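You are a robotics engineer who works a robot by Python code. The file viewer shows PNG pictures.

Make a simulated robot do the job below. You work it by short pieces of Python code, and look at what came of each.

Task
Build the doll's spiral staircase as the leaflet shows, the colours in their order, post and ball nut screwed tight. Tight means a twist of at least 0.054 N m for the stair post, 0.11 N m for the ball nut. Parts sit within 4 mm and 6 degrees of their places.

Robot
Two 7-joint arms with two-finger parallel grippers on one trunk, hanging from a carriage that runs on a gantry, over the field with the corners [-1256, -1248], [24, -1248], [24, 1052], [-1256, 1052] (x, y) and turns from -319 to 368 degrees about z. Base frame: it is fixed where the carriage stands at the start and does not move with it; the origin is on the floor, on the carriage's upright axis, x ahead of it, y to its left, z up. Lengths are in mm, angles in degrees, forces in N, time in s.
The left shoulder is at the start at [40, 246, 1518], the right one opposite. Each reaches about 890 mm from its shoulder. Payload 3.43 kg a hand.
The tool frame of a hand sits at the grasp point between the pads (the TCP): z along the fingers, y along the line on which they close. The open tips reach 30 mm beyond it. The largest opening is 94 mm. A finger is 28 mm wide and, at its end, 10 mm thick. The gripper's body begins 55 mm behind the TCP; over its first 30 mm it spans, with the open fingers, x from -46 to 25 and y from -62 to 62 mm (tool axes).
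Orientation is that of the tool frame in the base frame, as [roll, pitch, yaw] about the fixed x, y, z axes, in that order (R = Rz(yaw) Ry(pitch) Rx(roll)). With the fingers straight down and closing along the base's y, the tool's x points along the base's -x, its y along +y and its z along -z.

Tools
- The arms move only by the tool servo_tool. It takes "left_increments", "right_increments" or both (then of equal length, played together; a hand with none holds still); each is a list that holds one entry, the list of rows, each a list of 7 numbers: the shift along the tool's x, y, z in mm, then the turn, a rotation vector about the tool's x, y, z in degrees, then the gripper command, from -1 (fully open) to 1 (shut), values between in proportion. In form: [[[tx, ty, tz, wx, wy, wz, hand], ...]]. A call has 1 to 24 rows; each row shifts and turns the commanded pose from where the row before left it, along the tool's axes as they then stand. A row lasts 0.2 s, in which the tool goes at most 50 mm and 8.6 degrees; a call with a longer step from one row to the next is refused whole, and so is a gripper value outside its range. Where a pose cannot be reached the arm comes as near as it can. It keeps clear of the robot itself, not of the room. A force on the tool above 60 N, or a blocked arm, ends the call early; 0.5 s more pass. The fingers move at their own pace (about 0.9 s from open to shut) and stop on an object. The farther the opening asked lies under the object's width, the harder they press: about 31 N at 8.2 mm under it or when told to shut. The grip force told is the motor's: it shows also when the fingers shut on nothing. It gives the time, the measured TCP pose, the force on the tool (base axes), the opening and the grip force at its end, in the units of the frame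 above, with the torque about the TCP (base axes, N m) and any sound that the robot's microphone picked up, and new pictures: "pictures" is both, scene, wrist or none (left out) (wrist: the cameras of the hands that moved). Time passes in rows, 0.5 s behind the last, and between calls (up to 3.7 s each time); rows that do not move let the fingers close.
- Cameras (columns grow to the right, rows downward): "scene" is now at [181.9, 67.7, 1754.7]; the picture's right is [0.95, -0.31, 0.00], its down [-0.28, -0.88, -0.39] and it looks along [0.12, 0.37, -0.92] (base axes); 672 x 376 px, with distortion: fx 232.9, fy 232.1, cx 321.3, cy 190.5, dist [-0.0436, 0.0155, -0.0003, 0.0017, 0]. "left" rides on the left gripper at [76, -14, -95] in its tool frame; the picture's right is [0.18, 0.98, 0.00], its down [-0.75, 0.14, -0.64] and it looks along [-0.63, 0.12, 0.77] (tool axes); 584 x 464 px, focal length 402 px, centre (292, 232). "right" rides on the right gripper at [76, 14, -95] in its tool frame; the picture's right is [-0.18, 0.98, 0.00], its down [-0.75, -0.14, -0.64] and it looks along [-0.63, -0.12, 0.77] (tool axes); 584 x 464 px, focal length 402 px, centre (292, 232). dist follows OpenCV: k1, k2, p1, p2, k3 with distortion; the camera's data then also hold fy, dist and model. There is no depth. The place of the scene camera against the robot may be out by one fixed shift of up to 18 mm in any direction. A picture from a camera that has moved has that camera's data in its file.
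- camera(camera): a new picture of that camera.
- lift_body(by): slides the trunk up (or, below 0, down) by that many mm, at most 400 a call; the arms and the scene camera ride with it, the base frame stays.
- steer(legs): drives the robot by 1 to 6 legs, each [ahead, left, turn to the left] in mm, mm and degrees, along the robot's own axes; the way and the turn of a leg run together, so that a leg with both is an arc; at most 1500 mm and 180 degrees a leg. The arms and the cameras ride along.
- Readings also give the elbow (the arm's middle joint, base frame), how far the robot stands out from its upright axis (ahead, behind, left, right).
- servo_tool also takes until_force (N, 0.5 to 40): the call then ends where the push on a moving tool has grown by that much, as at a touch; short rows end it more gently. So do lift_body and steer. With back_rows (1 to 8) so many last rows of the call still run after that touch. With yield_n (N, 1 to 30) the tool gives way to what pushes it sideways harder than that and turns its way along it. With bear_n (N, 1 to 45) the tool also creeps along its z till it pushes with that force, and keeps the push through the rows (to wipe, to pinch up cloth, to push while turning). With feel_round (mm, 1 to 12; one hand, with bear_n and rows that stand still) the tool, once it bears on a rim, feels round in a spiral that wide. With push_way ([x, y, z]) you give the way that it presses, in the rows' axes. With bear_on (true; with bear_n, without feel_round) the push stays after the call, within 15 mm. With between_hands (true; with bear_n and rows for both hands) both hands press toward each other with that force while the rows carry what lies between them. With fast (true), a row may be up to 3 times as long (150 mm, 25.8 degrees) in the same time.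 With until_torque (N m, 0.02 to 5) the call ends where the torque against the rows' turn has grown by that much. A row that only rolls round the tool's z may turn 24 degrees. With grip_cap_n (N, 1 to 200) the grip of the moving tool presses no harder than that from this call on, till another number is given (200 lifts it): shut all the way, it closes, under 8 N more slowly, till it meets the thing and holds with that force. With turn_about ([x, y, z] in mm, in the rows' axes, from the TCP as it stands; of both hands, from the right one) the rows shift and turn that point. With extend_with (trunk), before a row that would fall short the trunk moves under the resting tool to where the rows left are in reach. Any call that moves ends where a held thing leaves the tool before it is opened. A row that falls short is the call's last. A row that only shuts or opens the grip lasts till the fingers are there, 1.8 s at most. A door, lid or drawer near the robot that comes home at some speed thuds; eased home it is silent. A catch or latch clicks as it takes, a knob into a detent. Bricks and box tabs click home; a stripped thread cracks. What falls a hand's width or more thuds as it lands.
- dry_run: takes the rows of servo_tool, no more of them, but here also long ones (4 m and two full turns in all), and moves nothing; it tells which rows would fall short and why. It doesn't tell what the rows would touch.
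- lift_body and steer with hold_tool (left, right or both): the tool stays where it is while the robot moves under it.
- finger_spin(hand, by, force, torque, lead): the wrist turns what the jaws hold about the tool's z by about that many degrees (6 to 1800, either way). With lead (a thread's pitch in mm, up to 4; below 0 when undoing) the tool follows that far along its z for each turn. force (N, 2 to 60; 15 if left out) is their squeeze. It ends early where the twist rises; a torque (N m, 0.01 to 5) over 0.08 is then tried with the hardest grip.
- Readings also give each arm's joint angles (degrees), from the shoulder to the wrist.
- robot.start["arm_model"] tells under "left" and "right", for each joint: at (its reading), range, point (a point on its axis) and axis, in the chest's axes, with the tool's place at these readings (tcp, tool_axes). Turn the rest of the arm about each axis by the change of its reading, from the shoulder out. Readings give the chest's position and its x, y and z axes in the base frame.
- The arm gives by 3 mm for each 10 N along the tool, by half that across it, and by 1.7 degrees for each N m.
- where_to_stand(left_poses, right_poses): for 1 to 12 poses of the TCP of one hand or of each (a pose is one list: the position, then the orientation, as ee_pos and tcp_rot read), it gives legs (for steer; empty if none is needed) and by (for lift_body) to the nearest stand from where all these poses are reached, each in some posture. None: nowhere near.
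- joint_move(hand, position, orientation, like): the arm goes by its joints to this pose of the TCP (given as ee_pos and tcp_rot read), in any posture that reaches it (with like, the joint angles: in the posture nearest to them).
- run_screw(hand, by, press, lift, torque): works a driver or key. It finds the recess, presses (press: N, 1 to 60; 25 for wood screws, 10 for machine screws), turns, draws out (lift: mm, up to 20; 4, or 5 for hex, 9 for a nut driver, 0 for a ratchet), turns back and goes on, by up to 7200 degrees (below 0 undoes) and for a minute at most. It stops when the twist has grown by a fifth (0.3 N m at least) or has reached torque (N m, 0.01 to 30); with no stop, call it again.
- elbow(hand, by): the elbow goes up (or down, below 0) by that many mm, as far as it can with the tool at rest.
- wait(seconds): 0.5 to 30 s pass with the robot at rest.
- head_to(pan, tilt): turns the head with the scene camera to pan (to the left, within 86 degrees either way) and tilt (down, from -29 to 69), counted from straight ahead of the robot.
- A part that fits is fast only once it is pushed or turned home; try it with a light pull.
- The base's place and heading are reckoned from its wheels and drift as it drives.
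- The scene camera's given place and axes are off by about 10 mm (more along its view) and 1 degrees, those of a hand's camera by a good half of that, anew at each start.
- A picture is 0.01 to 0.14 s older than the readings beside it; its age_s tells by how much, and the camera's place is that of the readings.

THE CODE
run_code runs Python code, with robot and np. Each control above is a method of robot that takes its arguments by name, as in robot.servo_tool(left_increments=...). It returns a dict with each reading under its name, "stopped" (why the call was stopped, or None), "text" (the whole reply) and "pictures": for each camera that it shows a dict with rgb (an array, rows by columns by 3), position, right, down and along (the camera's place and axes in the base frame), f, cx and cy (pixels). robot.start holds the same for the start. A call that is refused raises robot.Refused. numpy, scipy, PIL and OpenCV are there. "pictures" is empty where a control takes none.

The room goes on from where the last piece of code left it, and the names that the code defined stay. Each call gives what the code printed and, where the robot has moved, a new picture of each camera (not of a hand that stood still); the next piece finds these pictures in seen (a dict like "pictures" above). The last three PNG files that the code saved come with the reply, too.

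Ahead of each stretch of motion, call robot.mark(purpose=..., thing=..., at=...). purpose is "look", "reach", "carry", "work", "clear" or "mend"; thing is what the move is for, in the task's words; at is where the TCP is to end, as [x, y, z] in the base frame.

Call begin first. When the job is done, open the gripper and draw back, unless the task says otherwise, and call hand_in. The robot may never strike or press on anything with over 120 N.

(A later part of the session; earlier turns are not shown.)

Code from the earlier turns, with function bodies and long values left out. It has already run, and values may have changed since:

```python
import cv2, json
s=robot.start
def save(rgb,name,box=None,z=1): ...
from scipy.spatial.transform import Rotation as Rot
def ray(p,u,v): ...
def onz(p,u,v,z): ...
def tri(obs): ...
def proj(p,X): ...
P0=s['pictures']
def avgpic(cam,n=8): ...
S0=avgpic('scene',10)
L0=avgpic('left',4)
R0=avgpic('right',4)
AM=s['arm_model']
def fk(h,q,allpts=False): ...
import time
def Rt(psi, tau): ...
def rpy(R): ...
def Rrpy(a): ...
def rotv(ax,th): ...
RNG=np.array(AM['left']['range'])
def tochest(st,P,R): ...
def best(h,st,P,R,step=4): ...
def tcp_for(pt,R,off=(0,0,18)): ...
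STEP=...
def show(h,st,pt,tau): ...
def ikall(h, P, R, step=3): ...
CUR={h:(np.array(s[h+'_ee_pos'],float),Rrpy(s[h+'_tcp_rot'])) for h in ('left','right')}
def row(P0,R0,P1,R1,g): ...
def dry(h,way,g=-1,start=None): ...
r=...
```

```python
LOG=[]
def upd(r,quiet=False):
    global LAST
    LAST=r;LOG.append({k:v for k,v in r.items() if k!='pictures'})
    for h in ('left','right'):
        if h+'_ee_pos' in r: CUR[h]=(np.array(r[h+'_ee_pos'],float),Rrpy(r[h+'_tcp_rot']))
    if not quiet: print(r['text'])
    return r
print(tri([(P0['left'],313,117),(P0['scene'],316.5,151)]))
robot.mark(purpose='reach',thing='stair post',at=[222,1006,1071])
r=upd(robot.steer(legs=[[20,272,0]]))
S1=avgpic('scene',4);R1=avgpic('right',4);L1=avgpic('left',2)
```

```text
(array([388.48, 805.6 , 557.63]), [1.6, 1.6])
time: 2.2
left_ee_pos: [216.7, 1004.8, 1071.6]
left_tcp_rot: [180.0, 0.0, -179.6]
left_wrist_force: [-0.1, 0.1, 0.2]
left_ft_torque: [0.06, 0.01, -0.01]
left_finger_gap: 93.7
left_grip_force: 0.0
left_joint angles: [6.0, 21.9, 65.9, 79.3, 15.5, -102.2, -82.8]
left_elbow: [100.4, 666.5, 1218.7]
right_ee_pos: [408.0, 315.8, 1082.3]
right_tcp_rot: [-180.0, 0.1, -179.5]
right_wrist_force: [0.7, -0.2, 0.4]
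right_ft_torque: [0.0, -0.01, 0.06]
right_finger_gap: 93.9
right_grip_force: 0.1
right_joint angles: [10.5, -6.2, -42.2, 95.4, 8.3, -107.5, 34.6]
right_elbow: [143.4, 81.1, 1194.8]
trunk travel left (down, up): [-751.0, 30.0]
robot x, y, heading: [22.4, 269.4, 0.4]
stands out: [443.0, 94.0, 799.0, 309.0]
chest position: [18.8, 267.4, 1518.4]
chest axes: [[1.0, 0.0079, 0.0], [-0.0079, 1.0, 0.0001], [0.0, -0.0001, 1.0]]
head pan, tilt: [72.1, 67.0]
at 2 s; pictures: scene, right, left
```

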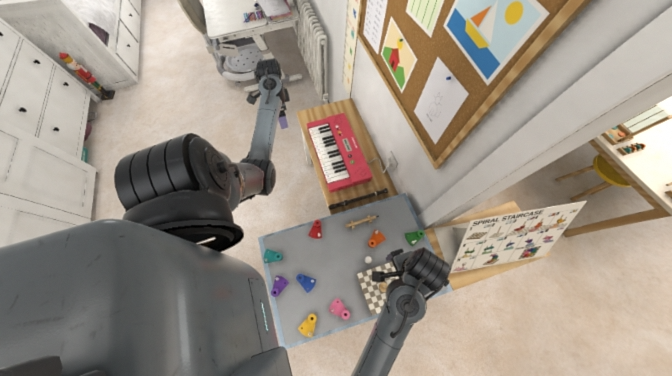

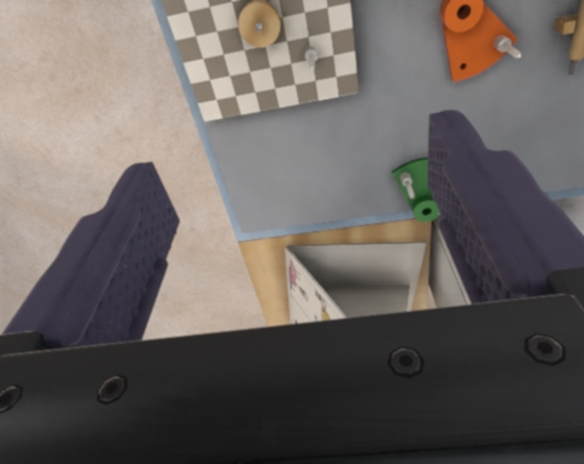

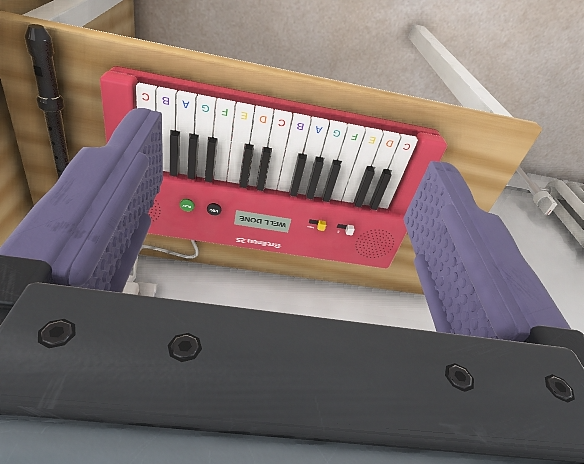

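```python
save(R1['rgb'],'a.png',(180,0,380,130),6)
save(R1['rgb'],'b.png',(384,0,584,240),4)
save(S1['rgb'],'c.png',(245,185,465,355),5)
print('plate corner',tri([(R0,473.5,92.3),(R1,203.5,121.5)]))
print('orange hub top',tri([(L0,10.5,183),(R1,463.5,11)]))
print('kbd',tri([(L0,313,117),(L1,103,72)]))
print('green',tri([(S0,398,178.5),(R1,426,211)]))
print('wall',tri([(S0,408,110),(S1,437,167)]))
```

```text
plate corner (array([492.77, 207.43, 783.26]), [0.8, 0.8])
orange hub top (array([430.44, 459.64, 788.25]), [4.1, 4.1])
kbd (array([348.97, 791.84, 653.92]), [2.9, 2.9])
green (array([709.93, 447.96, 705.72]), [12.2, 12.2])
wall (array([ 724.99,  599.3 , 1013.94]), [0.8, 0.8])
at 2 s; pictures: a.png, b.png, c.png
```

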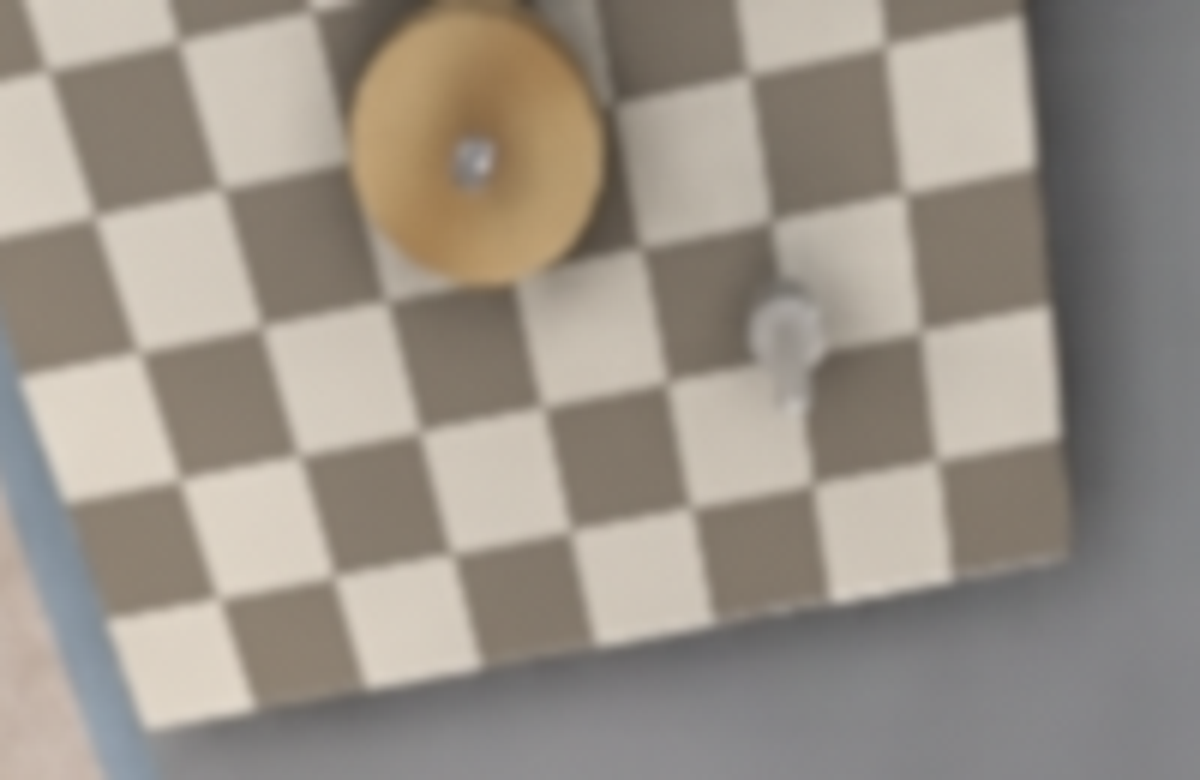

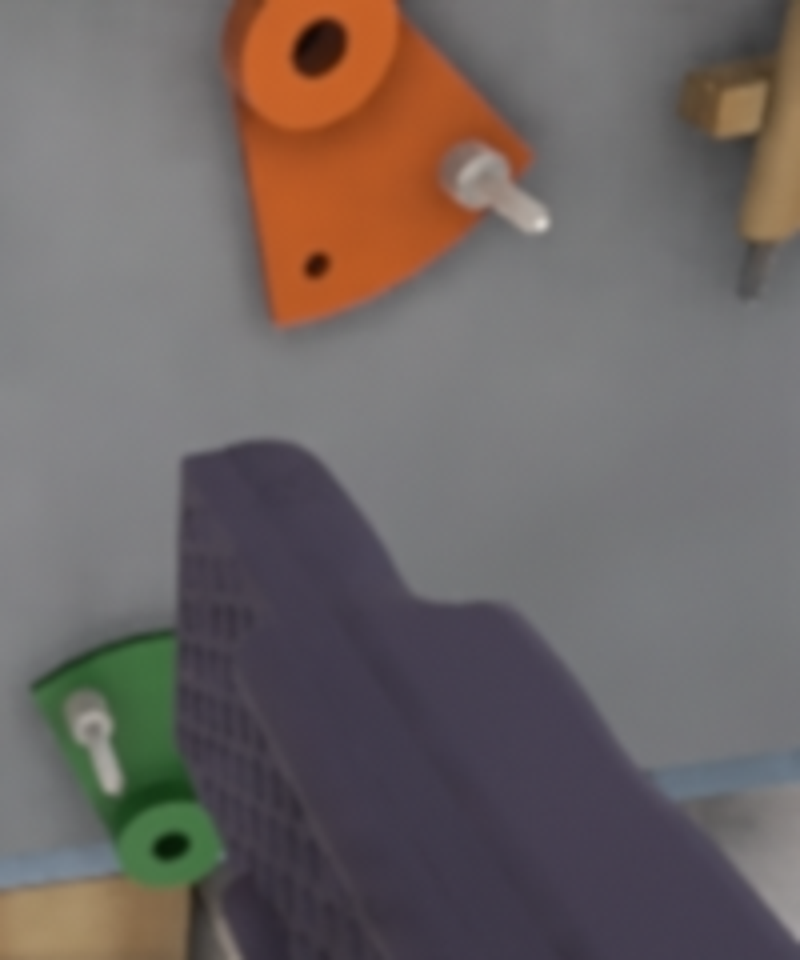

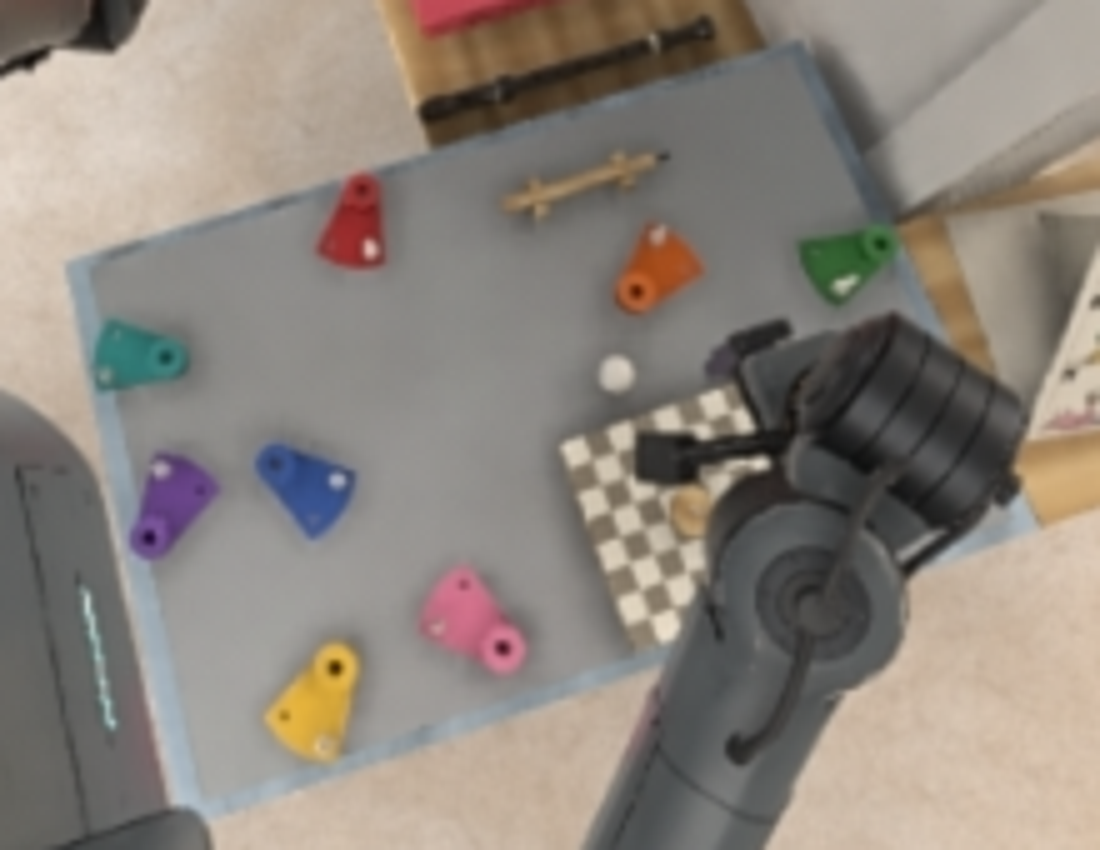

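```python
robot.mark(purpose='reach',thing='stair post',at=[217,1005,921])
r=upd(robot.lift_body(by=-150))
S2=avgpic('scene',4);R2=avgpic('right',4);L2=avgpic('left',2)
```

```text
time: 4.6
left_ee_pos: [217.1, 1005.5, 921.0]
left_tcp_rot: [180.0, 0.0, -179.6]
left_wrist_force: [0.0, -0.8, -0.1]
left_ft_torque: [0.01, -0.04, -0.04]
left_finger_gap: 93.7
left_grip_force: 0.0
left_joint angles: [5.9, 21.9, 65.9, 79.4, 15.5, -102.2, -82.8]
left_elbow: [101.8, 668.0, 1069.1]
right_ee_pos: [408.7, 315.7, 931.3]
right_tcp_rot: [-180.0, 0.1, -179.4]
right_wrist_force: [-0.8, 0.5, -0.8]
right_ft_torque: [-0.01, 0.01, -0.01]
right_finger_gap: 93.9
right_grip_force: 0.0
right_joint angles: [10.5, -6.1, -42.3, 95.4, 8.7, -107.5, 34.3]
right_elbow: [144.6, 79.9, 1046.5]
trunk travel left (down, up): [-601.0, 180.0]
robot x, y, heading: [17.4, 270.7, 0.4]
stands out: [443.0, 94.0, 798.0, 309.0]
chest position: [19.2, 269.0, 1369.4]
chest axes: [[1.0, 0.0079, 0.0], [-0.0079, 1.0, 0.0001], [0.0, -0.0001, 1.0]]
head pan, tilt: [72.1, 67.0]
at 5 s; pictures: scene, right, left
```

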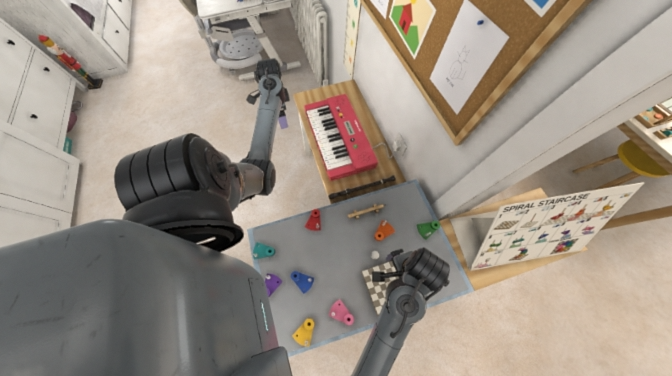

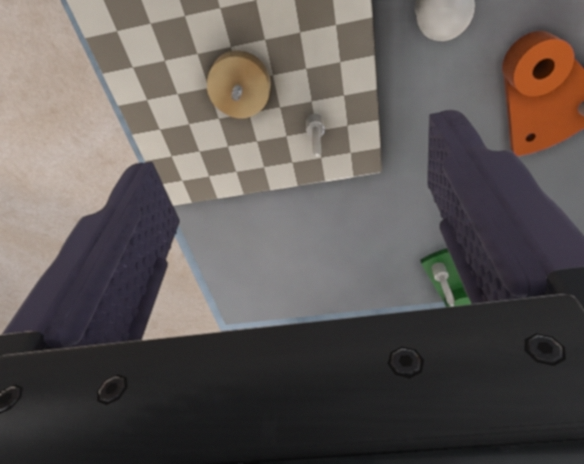

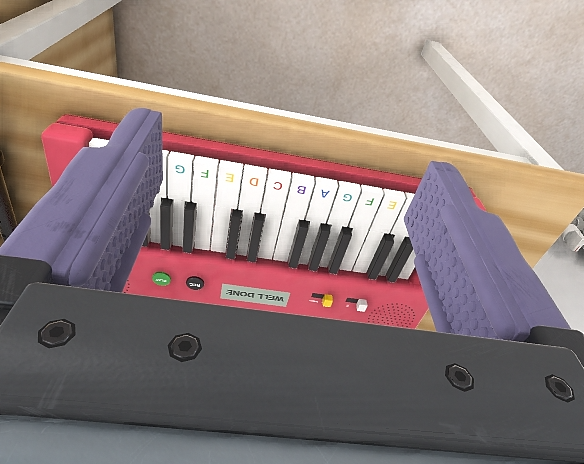

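```python
save(R2['rgb'],'a.png',(190,30,350,170),7)
save(R2['rgb'],'b.png',(404,0,584,170),5)
save(S2['rgb'],'c.png',(465,175,650,275),6)
print('plate corner',tri([(R1,358,93),(R2,381,173)]))
print('stud',tri([(R1,259,27),(R2,237,93)]))
print('boss',tri([(R1,259.5,24.5),(R2,239,86)]))
print('pin top',tri([(R1,312.3,67),(R2,316.5,154)]))
print('orange hub',tri([(R1,463.8,11.5),(R2,543,68)]))
print('orange hole',tri([(R1,463,66),(R2,530.5,137.5)]))
```

```text
plate corner (array([494.71, 366.24, 777.32]), [1.8, 1.8])
stud (array([409.36, 285.95, 810.63]), [2.1, 2.1])
boss (array([410.54, 285.25, 796.55]), [2.0, 2.0])
pin top (array([445.92, 324.49, 823.7 ]), [2.3, 2.3])
orange hub (array([439.66, 467.34, 771.55]), [0.8, 0.8])
orange hole (array([491.28, 472.81, 765.29]), [1.2, 1.2])
at 5 s; pictures: a.png, b.png, c.png
```

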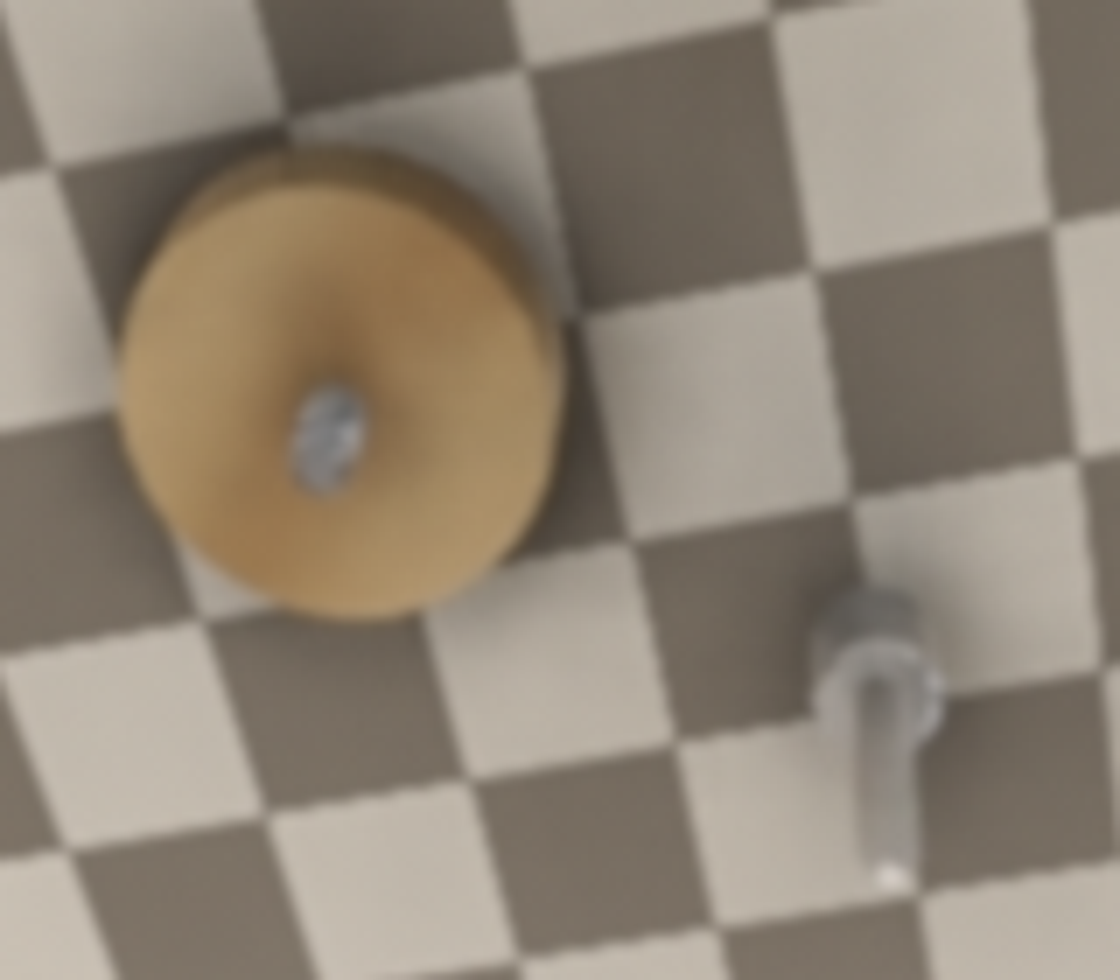

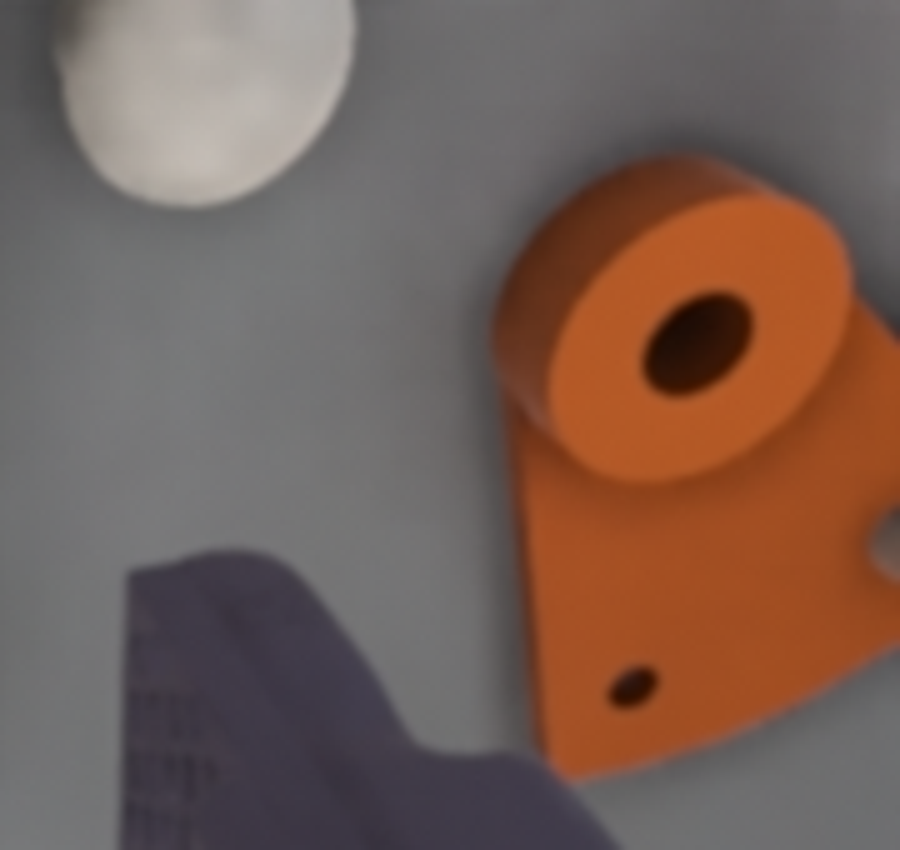

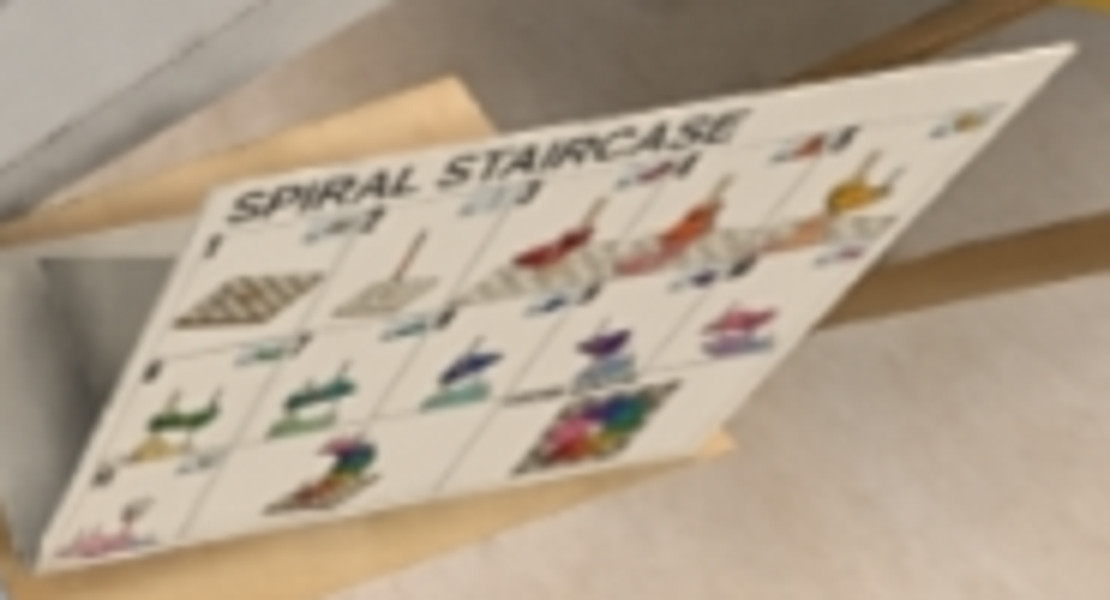

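```python
LF=[tri([(S0,*a),(S2,*b)]) for a,b in [((434.5,152.5),(500,206)),((537.2,136.5),(644,181.5)),((511,196.5),(581,250.5)),((423.8,211.2),(470,270))]]
print(LF)
LFp=np.array([l[0] for l in LF]);LC=LFp.mean(0);nrm=np.cross(LFp[3]-LFp[0],LFp[1]-LFp[0]);nrm/=np.linalg.norm(nrm);print(LC,nrm)
def stand():
    c=LAST['chest position'];a=LAST['chest axes'][0];return (c[0],c[1],np.degrees(np.arctan2(a[1],a[0])),c[2])
CAMN={}
for h,pp in (('left',L2),('right',R2)):
    P,R=CUR[h];CAMN[h]=(R.T@(pp['position']-P),R.T@np.stack([pp['right'],pp['down'],pp['along']],1));print(CAMN[h])
def camof(h,P,R,C=None):
    t,M=(C or CAMN)[h];A=R@M
    return dict(position=np.array(P)+R@t,right=A[:,0],down=A[:,1],along=A[:,2],f=402.2,cx=292.,cy=232.)
MASK={}
m=np.ones((464,584),np.uint8)
cv2.fillPoly(m,[np.array([[0,330],[78,217],[100,208],[128,163],[153,160],[182,220],[145,335],[470,300],[427,185],[428,110],[460,108],[490,148],[515,148],[583,232],[583,463],[0,463]])],0);MASK['right']=m
MASK['left']=m[:,::-1].copy();cv2.fillPoly(MASK['left'],[np.array([[0,280],[35,280],[583,345],[583,463],[0,463]])],0)
def vis(h,c,X):
    uv=proj(c,X);ok=(uv[:,0]>=2)&(uv[:,0]<582)&(uv[:,1]>=2)&(uv[:,1]<462)&((np.atleast_2d(X)-c['position'])@c['along']>0)
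    ii=np.clip(uv,0,[583,463]).astype(int);return ok&(MASK[h][ii[:,1],ii[:,0]]>0)
g=np.array([(1-a)*(1-b)*LFp[0]+a*(1-b)*LFp[1]+a*b*LFp[2]+(1-a)*b*LFp[3] for a in np.linspace(.03,.95,12) for b in np.linspace(.1,.97,8)])
rng=np.random.default_rng(0);res=[]
for it in range(30000):
    C=np.array([rng.uniform(550,900),rng.uniform(-200,60),rng.uniform(950,1200)])
    al=LC+rng.normal(0,70,3)-C;al/=np.linalg.norm(al)
    dn=rng.normal(0,1,3);dn-=al*(dn@al);dn/=np.linalg.norm(dn)
    A=np.stack([np.cross(dn,al),dn,al],1);R=A@CAMN['right'][1].T;P=C-R@CAMN['right'][0]
    c=camof('right',P,R);v=vis('right',c,g).mean()
    if v<0.9: continue
    area=cv2.contourArea(proj(c,LFp).astype(np.float32))
    ang=np.degrees(Rot.from_matrix(CUR['right'][1].T@R).magnitude())
    if ang>100: continue
    mm,q=best('right',stand(),P,R)
    if mm>10: res.append((np.sqrt(area)*v**2-0.3*ang,v,np.sqrt(area),ang,P,rpy(R),q))
res.sort(key=lambda a:-a[0])
for a in res[:8]: print(a)
```

```text
[(array([ 734.68,  387.3 , 1005.69]), [0.7, 0.7]), (array([1155.27,  326.26, 1017.11]), [1.5, 1.5]), (array([1152.28,  167.54,  749.33]), [2.9, 2.9]), (array([725.21, 233.1 , 742.94]), [2.5, 2.5])]
[941.86 278.55 878.77] [-0.14 -0.85  0.51]
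(array([ 77.8 , -14.16, -96.1 ]), array([[ 0.19, -0.75, -0.63],
       [ 0.98,  0.14,  0.12],
       [-0.  , -0.64,  0.77]]))
(array([ 76.39,  13.7 , -96.53]), array([[-0.19, -0.75, -0.63],
       [ 0.98, -0.14, -0.12],
       [ 0.  , -0.64,  0.77]]))
(np.float64(266.61411277861055), np.float64(0.9895833333333334), np.float64(287.3559316016937), np.float64(49.288056762735486), array([ 697.26,   91.13, 1086.96]), array([131.2 ,   2.84, 172.55]), array([  86.77,   33.25, -104.73,   55.35,  -38.79,   44.59,  137.  ]))
(np.float64(257.94693250908085), np.float64(1.0), np.float64(273.59994320774376), np.float64(52.176702328876345), array([ 655.34,  103.46, 1053.93]), array([128.69,  10.57, 171.84]), array([ 74.06,  43.33, -88.6 ,  72.61, -38.15,  27.6 , 129.  ]))
(np.float64(257.42298074599273), np.float64(1.0), np.float64(272.31133686917786), np.float64(49.627853743950375), array([ 674.97,   67.04, 1084.21]), array([130.77,   5.87, 173.84]), array([ 83.31,  40.05, -97.01,  62.12, -43.99,  39.61, 129.  ]))
(np.float64(255.05639287346614), np.float64(1.0), np.float64(270.69560098882926), np.float64(52.13069371787703), array([ 663.31,  104.62, 1090.23]), array([129.26,   4.98, 166.54]), array([ 76.1 ,  43.33, -84.49,  73.54, -44.1 ,  25.39, 137.  ]))
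(np.float64(253.01526662945935), np.float64(0.9479166666666666), np.float64(297.45083205202025), np.float64(47.52663591062008), array([ 691.38,   79.73, 1039.06]), array([133.83,  12.29, 179.06]), array([  84.49,   34.04, -110.38,   56.65,  -29.65,   42.48,  129.  ]))
(np.float64(251.42846910586138), np.float64(0.96875), np.float64(285.4757790119381), np.float64(54.946195527573096), array([ 680.55,   97.46, 1059.12]), array([125.56,   3.29, 171.62]), array([ 78.24,  36.7 , -95.09,  58.6 , -38.15,  41.49, 133.  ]))
(np.float64(251.31675302794767), np.float64(0.9479166666666666), np.float64(301.9917948297168), np.float64(66.78922782093436), array([ 688.76,   58.47, 1006.56]), array([114.  ,   6.6 , 166.54]), array([ 69.41,  37.45, -99.89,  50.49, -11.28,  51.93, 141.  ]))
(np.float64(247.47103641530288), np.float64(0.96875), np.float64(283.8436333768893), np.float64(63.03186974583492), array([ 702.3 ,   15.25, 1042.1 ]), array([117.14,   6.26, 175.43]), array([  76.5 ,   31.78, -116.06,   34.9 ,    2.29,   70.7 ,  153.  ]))
at 5 s; pictures: none, as the robot has not moved
```

```python
from scipy.spatial.transform import Slerp
GRIP={'left':-1.0,'right':-1.0}
def gcmd(mm): return float(np.clip(1-2*mm/94.0,-1,1))
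def path(h,way,v=45,w=8.0,start=None,rnd=0.0):
    # way: list of (P,R); returns list of poses, evenly timed, corners rounded
    pts=[start or CUR[h]]+[(np.array(p,float),r) for p,r in way]
    T=[0]
    for (a,Ra),(b,Rb) in zip(pts[:-1],pts[1:]):
        T.append(T[-1]+max(np.linalg.norm(b-a)/v,np.degrees(Rot.from_matrix(Ra.T@Rb).magnitude())/w,1e-3))
    T=np.array(T);n=max(1,int(np.ceil(T[-1]-1e-6)));ts=np.linspace(0,T[-1],n+1)[1:]
    sl=Slerp(T,Rot.from_matrix([p[1] for p in pts]));PP=np.array([p[0] for p in pts]);out=[]
    for t in ts:
        k=min(rnd,t,T[-1]-t);tt=np.clip(t+np.linspace(-k,k,9),0,T[-1])
        out.append((np.array([np.interp(tt,T,PP[:,i]).mean() for i in range(3)]),sl(tt).mean().as_matrix()))
    return out
def rows_of(h,poses,g=None,start=None):
    P,R=start or CUR[h];rows=[]
    for i,(P1,R1) in enumerate(poses):
        gi=GRIP[h] if g is None else (g[i] if hasattr(g,'__len__') else g)
        rows.append(row(P,R,P1,R1,float(gi)));P,R=P1,R1
    return rows
def brief(r,hs=('left','right')):
    print('t',r.get('time'),'stopped:',r['stopped'],'chest',r.get('chest position'))
    for h in hs:
        if h+'_ee_pos' in r: print(' ',h,r[h+'_ee_pos'],r[h+'_tcp_rot'],'F',r[h+'_wrist_force'],'T',r[h+'_ft_torque'],'gap',r[h+'_finger_gap'],r[h+'_grip_force'],'q',r[h+'_joint angles'],'el',r[h+'_elbow'])
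    for l in r['text'].split('\n'):
        if not any(l.startswith(k) for k in ('time','left_ee','left_tcp','left_wrist_force:','left_ft_torque:','left_finger_gap','left_grip_force','left_joint','left_elbow','right_ee','right_tcp','right_wrist_force:','right_ft_torque:','right_finger_gap','right_grip_force','right_joint','right_elbow','trunk travel','robot x','stands out','chest','head pan')): print('  >',l)
def play(rows,**kw):
    # rows: dict hand->rows
    n=max(len(v) for v in rows.values())
    rows={h:v+[[0,0,0,0,0,0,v[-1][6]]]*(n-len(v)) for h,v in rows.items()}
    k=int(np.ceil(n/24));m=int(np.ceil(n/k))
    for i in range(0,n,m):
        r=upd(robot.servo_tool(**{h+'_increments':[v[i:i+m]] for h,v in rows.items()},**kw),True)
        for h,v in rows.items(): GRIP[h]=v[i:i+m][-1][6]
        if r['stopped']: break
    brief(r,list(rows));return r
def check(h,rows):
    print('dry',len(rows),robot.dry_run(**{h+'_increments':[rows[:24]]})['text'])
OBS={}
def snap(h,name,n=3):
    p=avgpic(h,n)
    if h!='scene': p['tool']=CUR[h];p['q']=LAST[h+'_joint angles']
    p['hand']=h;p['chest']=(LAST['chest position'],LAST['chest axes']);OBS[name]=p;return p
for a,b in ((S0,R0),(S1,R1),(S2,R2),(S0,L0),(S1,L1),(S2,L2)):
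    A=np.stack([a['right'],a['down'],a['along']],1);print(A.T@(b['position']-a['position']),a['position'])
tgt=(np.array([685,85,1075.]),Rrpy([131,3,172.5]))
rows=rows_of('right',path('right',[tgt]))
d=robot.dry_run(right_increments=[rows]);print(d['text'])
if 'every row is in reach' in d['text']:
    robot.mark(purpose='look',thing='leaflet',at=tgt[0].tolist())
    play({'right':rows})
    R3=snap('right','R3',6);S3=snap('scene','S3',4)
    save(R3['rgb'],'a.png',(100,0,500,340),3.5)
```

```text
[127.41 196.39 544.32] [ 181.9   67.7 1754.7]
[128.01 195.32 544.69] [ 200.2  336.5 1754.8]
[128.2  196.73 543.89] [ 200.3  337.1 1605.2]
[-253.69 -328.12  777.66] [ 181.9   67.7 1754.7]
[-253.15 -328.24  778.11] [ 200.2  336.5 1754.8]
[-253.89 -327.64  777.85] [ 200.3  337.1 1605.2]
right hand would fall short: row 3, 4, 5, 6, 7, 8, 9 (row 3: the arm would meet the robot's body; short by 43.0 mm and 6.0 degrees; another posture of the arm reaches the last pose; with extend_with the robot looks for a place from which the rows are in reach)
at 5 s; pictures: scene
```

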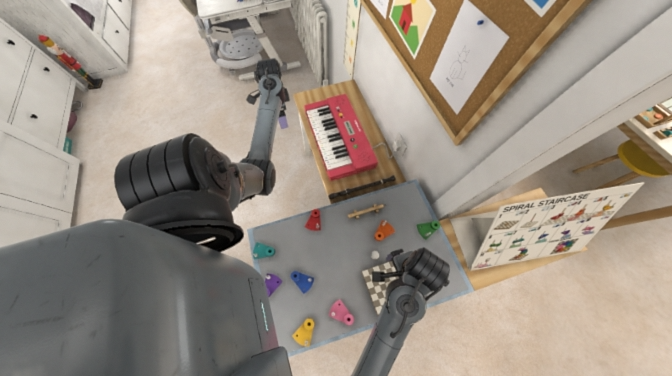

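```python
def world(P,R=None):
    x,y,hd,z=stand();Rz=Rot.from_euler('z',hd,degrees=True).as_matrix()
    return Rz@P+[x,y,z] if R is None else (Rz@P+[x,y,z],Rz@R)
def postures(h,P,R,n=8):
    q,E=ikall(h,*tochest(stand(),P,R));
    for k in np.unique(np.linspace(0,len(q)-1,n).astype(int)): print(q[k],E[k])
    return q,E
q,E=postures('right',*tgt,12)
q0=np.array(LAST['right_joint angles'])
ok=E[:,1]<-330
k=np.argmin(np.where(ok,np.linalg.norm(q-q0,axis=1),1e9));print(q[k],E[k])
for t in np.linspace(0,1,6):
    P,T=world(*fk('right',q0+(q[k]-q0)*t));print(P,rpy(T))
robot.mark(purpose='look',thing='leaflet',at=tgt[0].tolist())
r=upd(robot.joint_move(hand='right',position=tgt[0].tolist(),orientation=rpy(tgt[1]).tolist(),like=q[k].tolist()),True);brief(r)
R3=snap('right','R3',6);S3=snap('scene','S3',4)
save(R3['rgb'],'a.png',(100,0,500,340),3.5)
```

```text
[  90.77    5.17  144.87   32.78   83.73    3.12 -123.  ] [ 376.11 -294.68  -21.11]
[  58.08   -9.03   28.72   46.4    68.03 -112.    -69.  ] [ 340.52 -207.87 -154.87]
[  53.94  -13.41   35.14   57.42   43.68 -110.2   -48.  ] [ 324.85 -185.17 -175.78]
[  53.    -17.1    44.38   62.94   16.75 -108.94  -27.  ] [ 317.22 -167.5  -180.9 ]
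[  54.37  -18.79   53.53   63.67   -7.16 -108.77   -9.  ] [ 318.13 -160.91 -176.46]
[  57.65  -18.19   64.43   59.9   -34.6  -109.65   12.  ] [ 326.58 -167.28 -165.55]
[  61.3   -14.38   73.75   50.88  -60.03 -111.46   33.  ] [ 338.61 -191.18 -153.53]
[  63.34   -6.66   76.54   35.55  -81.33 -110.65   54.  ] [ 347.17 -237.17 -146.05]
[ 71.8   29.71 -65.55  44.3  -71.17  24.23 108.  ] [ 337.01 -389.34  -84.03]
[ 81.6   35.3  -94.59  56.2  -47.35  39.61 129.  ] [ 331.01 -416.53  -45.48]
[  91.59   35.61 -119.2    62.46  -20.7    45.83  150.  ] [ 331.68 -421.24   -7.2 ]
[  98.66   31.37 -140.85   63.67    7.16   46.91  171.  ] [ 339.8  -405.7    21.09]
[ 67.55  23.97 -43.38  34.42 -82.36   6.63  96.  ] [ 342.88 -364.2  -100.51]
[408.21 315.71 932.02] [-179.97   -0.05 -179.56]
[533.62 296.26 911.48] [-177.74   20.06 -173.87]
[627.17 268.57 910.07] [ 177.7    30.11 -168.78]
[681.55 219.89 927.39] [ 165.81   29.95 -170.11]
[697.98 153.82 978.16] [ 149.1    20.45 -177.91]
[ 684.97   84.96 1075.09] [131.    3.  172.5]
t 7.9 stopped: None chest [19.1, 268.2, 1367.2]
  left [216.9, 1005.7, 920.6] [180.0, 0.0, -179.6] F [-0.6, 0.7, 0.6] T [-0.01, 0.03, 0.01] gap 93.7 0.0 q [6.0, 21.9, 65.9, 79.4, 15.5, -102.3, -82.8] el [99.6, 665.5, 1066.8]
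  right [685.0, 86.2, 1075.9] [131.0, 3.0, 172.7] F [-0.2, 0.3, 0.6] T [-0.04, 0.01, 0.01] gap 93.9 0.1 q [68.7, 25.5, -49.9, 37.3, -79.8, 12.3, 99.2] el [362.4, -103.3, 1272.1]
at 8 s; pictures: scene, right, a.png
```

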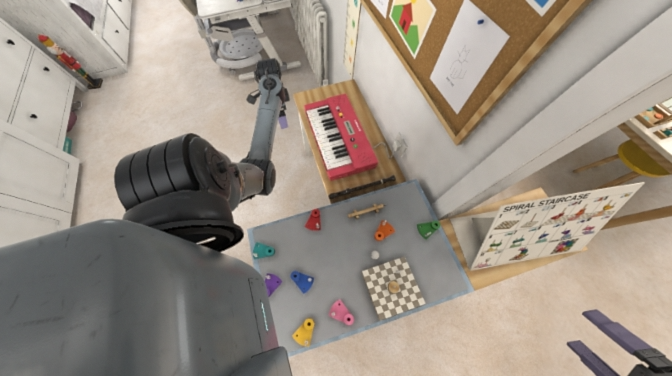

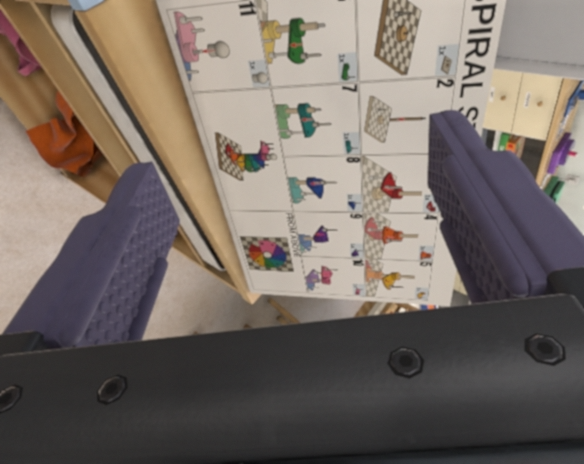

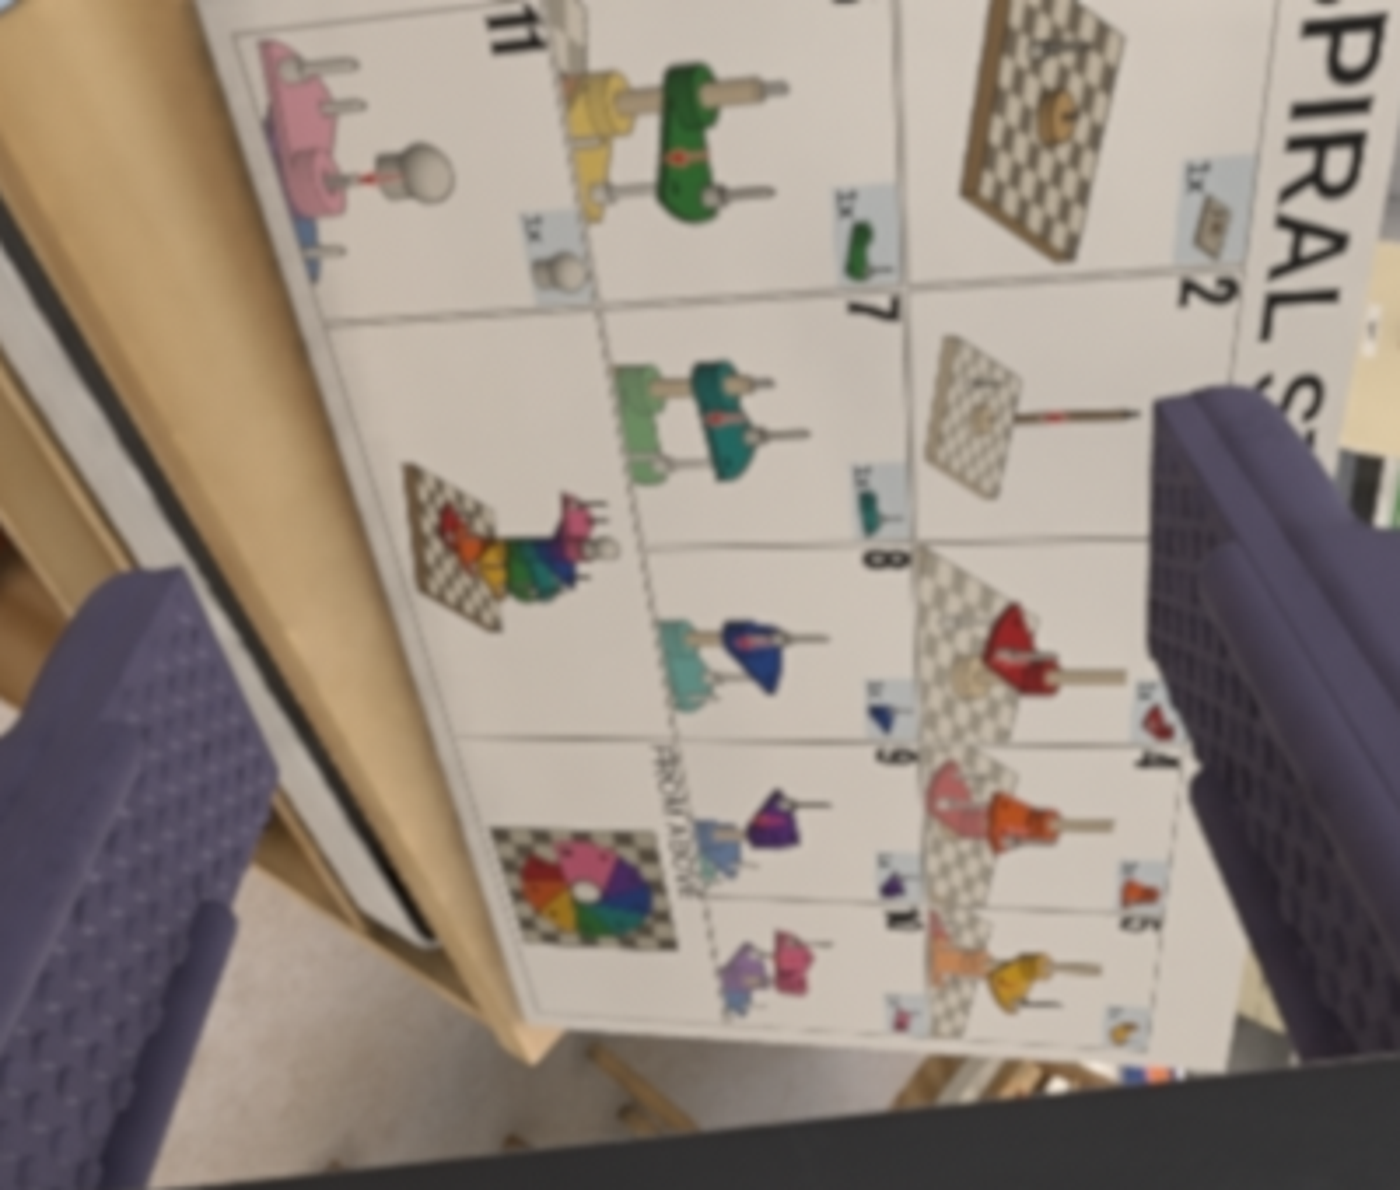

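```python
def z2p(pts,box,z): return (np.array(pts,float)+0.5)/z-0.5+np.array(box[:2])
src=z2p([[1245,268],[1146,1052],[538,1013],[325,326]],(100,0),3.5).astype(np.float32)
dst=np.float32([[340,40],[1620,40],[1620,1060],[340,1060]])
H=cv2.getPerspectiveTransform(src,dst)
w=cv2.warpPerspective(R3['rgb'].astype(np.float32),H,(1640,1080),flags=cv2.INTER_CUBIC)
w=np.clip(w+1.0*(w-cv2.GaussianBlur(w,(0,0),6)),0,255);save(w,'a.png')
save(S3['rgb'],'b.png',(240,175,480,360),5)
```

```text
at 8 s; pictures: a.png, b.png
```

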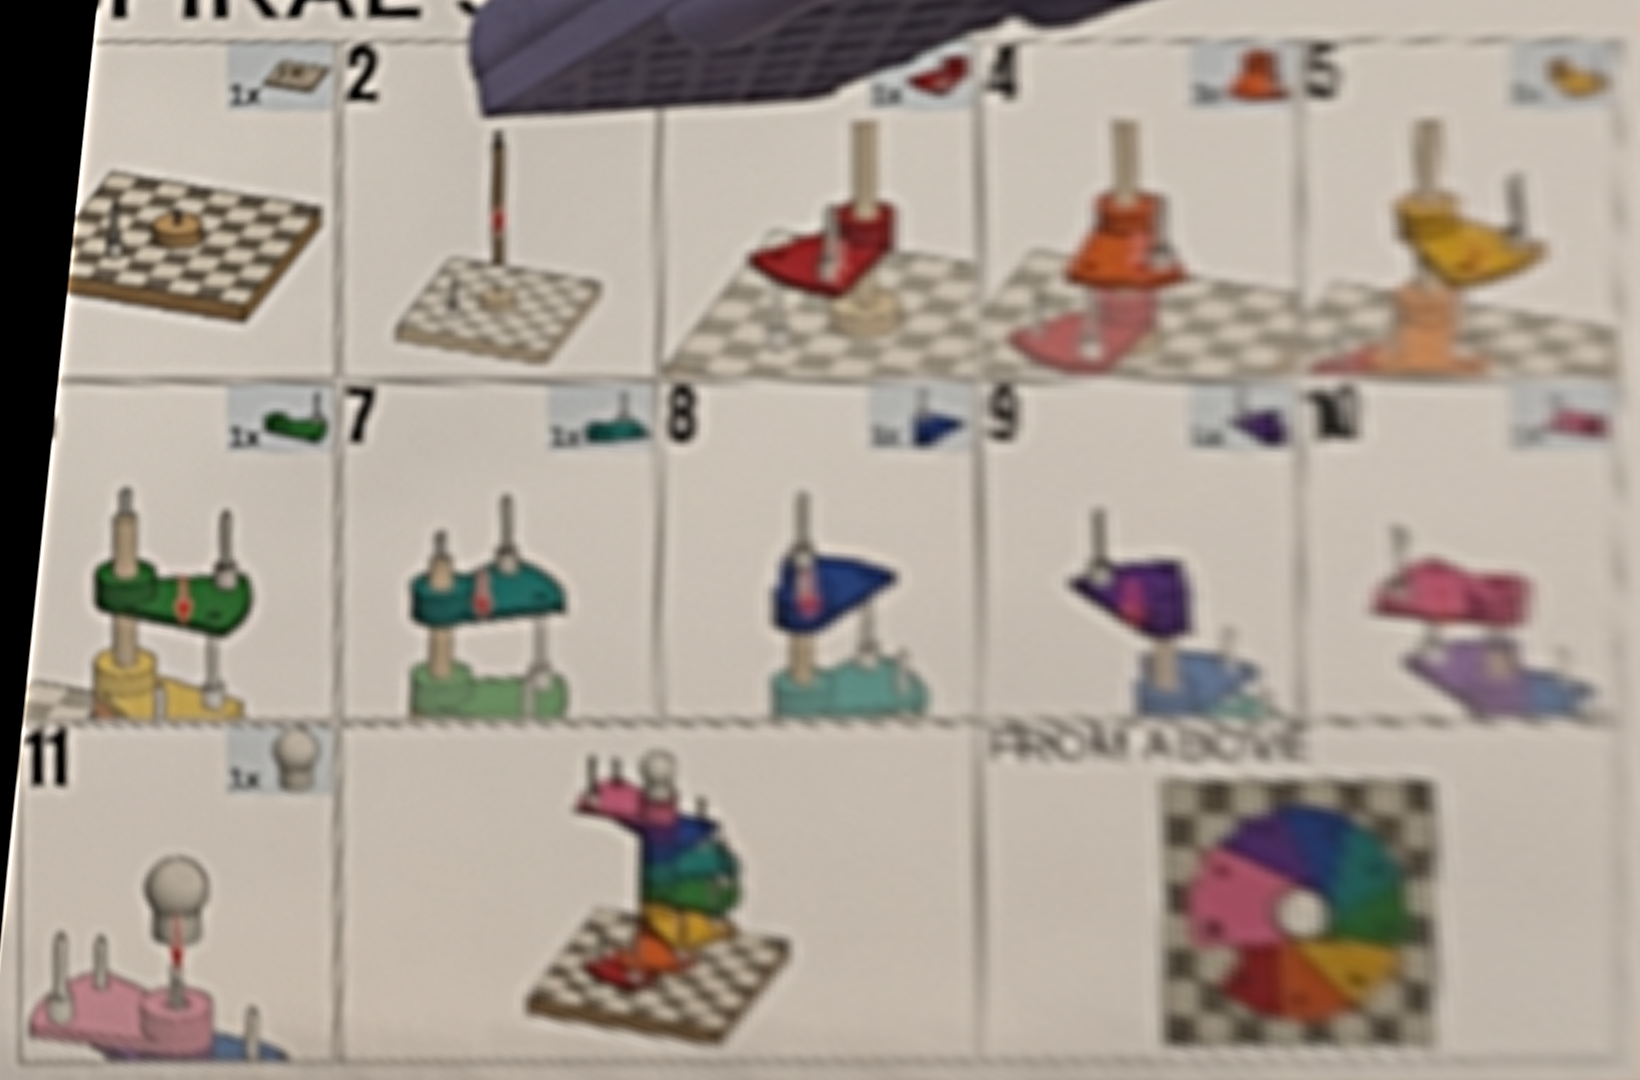

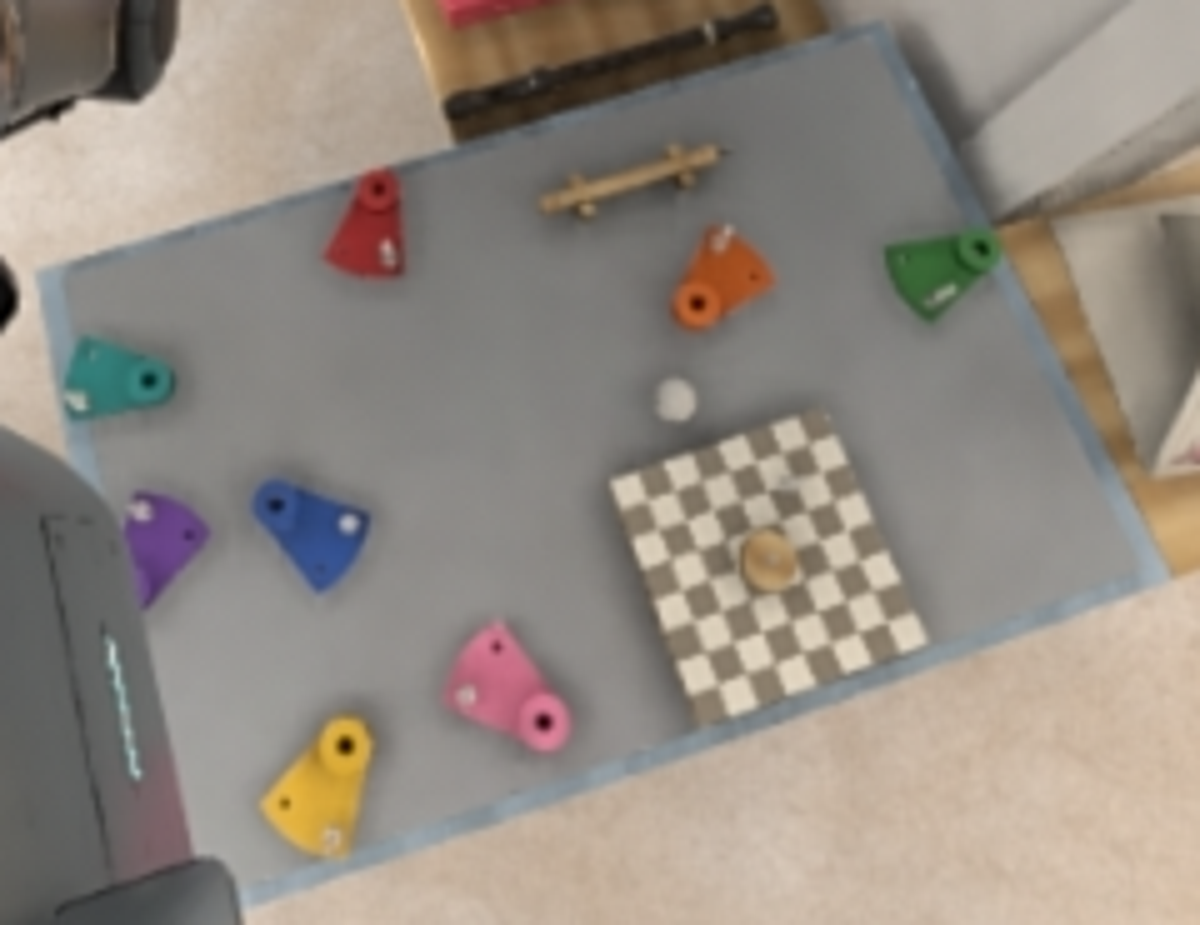

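```python
from scipy.optimize import least_squares
for n_,p_,h_,e_ in (('S0',S0,'scene',0),('S1',S1,'scene',1),('S2',S2,'scene',1),('R0',R0,'right',0),('R1',R1,'right',1),('R2',R2,'right',1),('L0',L0,'left',0),('L1',L1,'left',1),('L2',L2,'left',1)):
    p_['hand']=h_;p_['epoch']=e_;OBS[n_]=p_
for i,rr in enumerate((s,LOG[0],LOG[1])):
    for h,c in (('left','L'),('right','R')):
        OBS[c+str(i)]['tool']=(np.array(rr[h+'_ee_pos'],float),Rrpy(rr[h+'_tcp_rot']));OBS[c+str(i)]['q']=rr[h+'_joint angles']
for n_,p in OBS.items():
    if 'tool' in p:
        P,R=p['tool'];print(n_,R.T@(p['position']-P),rpy(R.T@np.stack([p['right'],p['down'],p['along']],1)))
GRID=np.array([(i*20.,j*20.) for i in range(-3,4) for j in range(-3,4)])
def gray(p): return (p['rgb']@np.array([.3,.5,.2])).astype(np.float32)
def samp(img,uv):
    uv=np.asarray(uv,np.float32).reshape(-1,2)
    from scipy.ndimage import map_coordinates
    if img.ndim==2: return map_coordinates(img,[uv[:,1],uv[:,0]],order=1,mode='nearest')
    return np.stack([map_coordinates(img[...,k],[uv[:,1],uv[:,0]],order=1,mode='nearest') for k in range(3)],1)
def hom(H,pts): return cv2.perspectiveTransform(np.array(pts,float).reshape(-1,1,2),H).reshape(-1,2)
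def checker(p,H):
    g=gray(p);hh,ww=g.shape
    for it in range(3):
        ids=[];uvs=[]
        for k,xy in enumerate(GRID):
            uv=hom(H,[xy])[0];sc=min(np.linalg.norm(hom(H,[xy+d])[0]-uv) for d in ([20,0],[0,20],[14,14],[14,-14]))
            w=int(np.clip(sc*0.3,2,7))
            if not(w+2<uv[0]<ww-w-3 and w+2<uv[1]<hh-w-3): continue
            c=cv2.cornerSubPix(g,np.float32([[uv]]),(w,w),(-1,-1),(3,40,1e-3))[0,0]
            if np.linalg.norm(c-uv)>w: continue
            q=[samp(p['rgb'],hom(H,xy+np.array([[4,4],[7,4],[4,7]])*sg)+c-uv) for sg in ([1,1],[-1,-1],[1,-1],[-1,1])]
            dk=np.vstack(q[:2]);lt=np.vstack(q[2:]);con=lt.mean()-dk.mean()
            if con<25 or dk.std(0).max()>0.2*con or lt.std(0).max()>0.2*con: continue
            ids.append(k);uvs.append(c)
        if len(ids)<5: break
        H2,inl=cv2.findHomography(GRID[ids],np.array(uvs),cv2.RANSAC,0.8)
        if H2 is None: break
        ids=np.array(ids)[inl[:,0]>0];uvs=np.array(uvs)[inl[:,0]>0]
        if len(ids)>=8: H=H2
    p['chk']=(np.array(ids,int),np.array(uvs,float).reshape(-1,2))
    return len(ids),(np.sqrt(((hom(H,GRID[ids])-uvs)**2).mean()) if len(ids) else None)
def H_from(p,c,z,yaw=0):
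    q=np.array([[-60,-60],[60,-60],[60,60],[-60,60.]]);a=np.radians(yaw);Rz=np.array([[np.cos(a),-np.sin(a)],[np.sin(a),np.cos(a)]])
    return cv2.getPerspectiveTransform(np.float32(q),np.float32(proj(p,np.c_[q@Rz.T+c[:2],[z]*4])))
def Hshift(H,xy,uv):
    d=np.array(uv)-hom(H,[xy])[0];return np.array([[1,0,d[0]],[0,1,d[1]],[0,0,1]])@H
c=np.array([413,286.])
for n_,xy,uv in (('R0',(80,-80),(473.5,92.3)),('R1',(80,80),(358,93)),('R2',(80,80),(381,173)),('S0',(80,-80),(387,234)),('S3',(80,-80),(425.5,303))):
    print(n_,checker(OBS[n_],Hshift(H_from(OBS[n_],c,779),xy,uv)))
```

```text
R3 [ 75.32  13.32 -95.25] [-39.96   0.07 100.5 ]
R0 [ 76.6  14.1 -95.6] [-39.82  -0.03 100.65]
R1 [ 75.51  14.46 -94.93] [-39.89  -0.01 100.69]
R2 [ 76.39  13.7  -96.53] [-39.86  -0.05 100.8 ]
L0 [ 75.66 -13.87 -96.03] [-39.85   0.02  79.51]
L1 [ 76.6  -13.67 -95.1 ] [-40.03  -0.02  79.39]
L2 [ 77.8  -14.16 -96.1 ] [-40.02   0.12  79.3 ]
R0 (5, np.float64(1.6224663658719574))
R1 (11, np.float64(0.03181664245227567))
R2 (14, np.float64(0.06213712789292063))
S0 (20, np.float64(0.1084156926034851))
S3 (21, np.float64(0.1176563645928515))
at 8 s; pictures: none, as the robot has not moved
```

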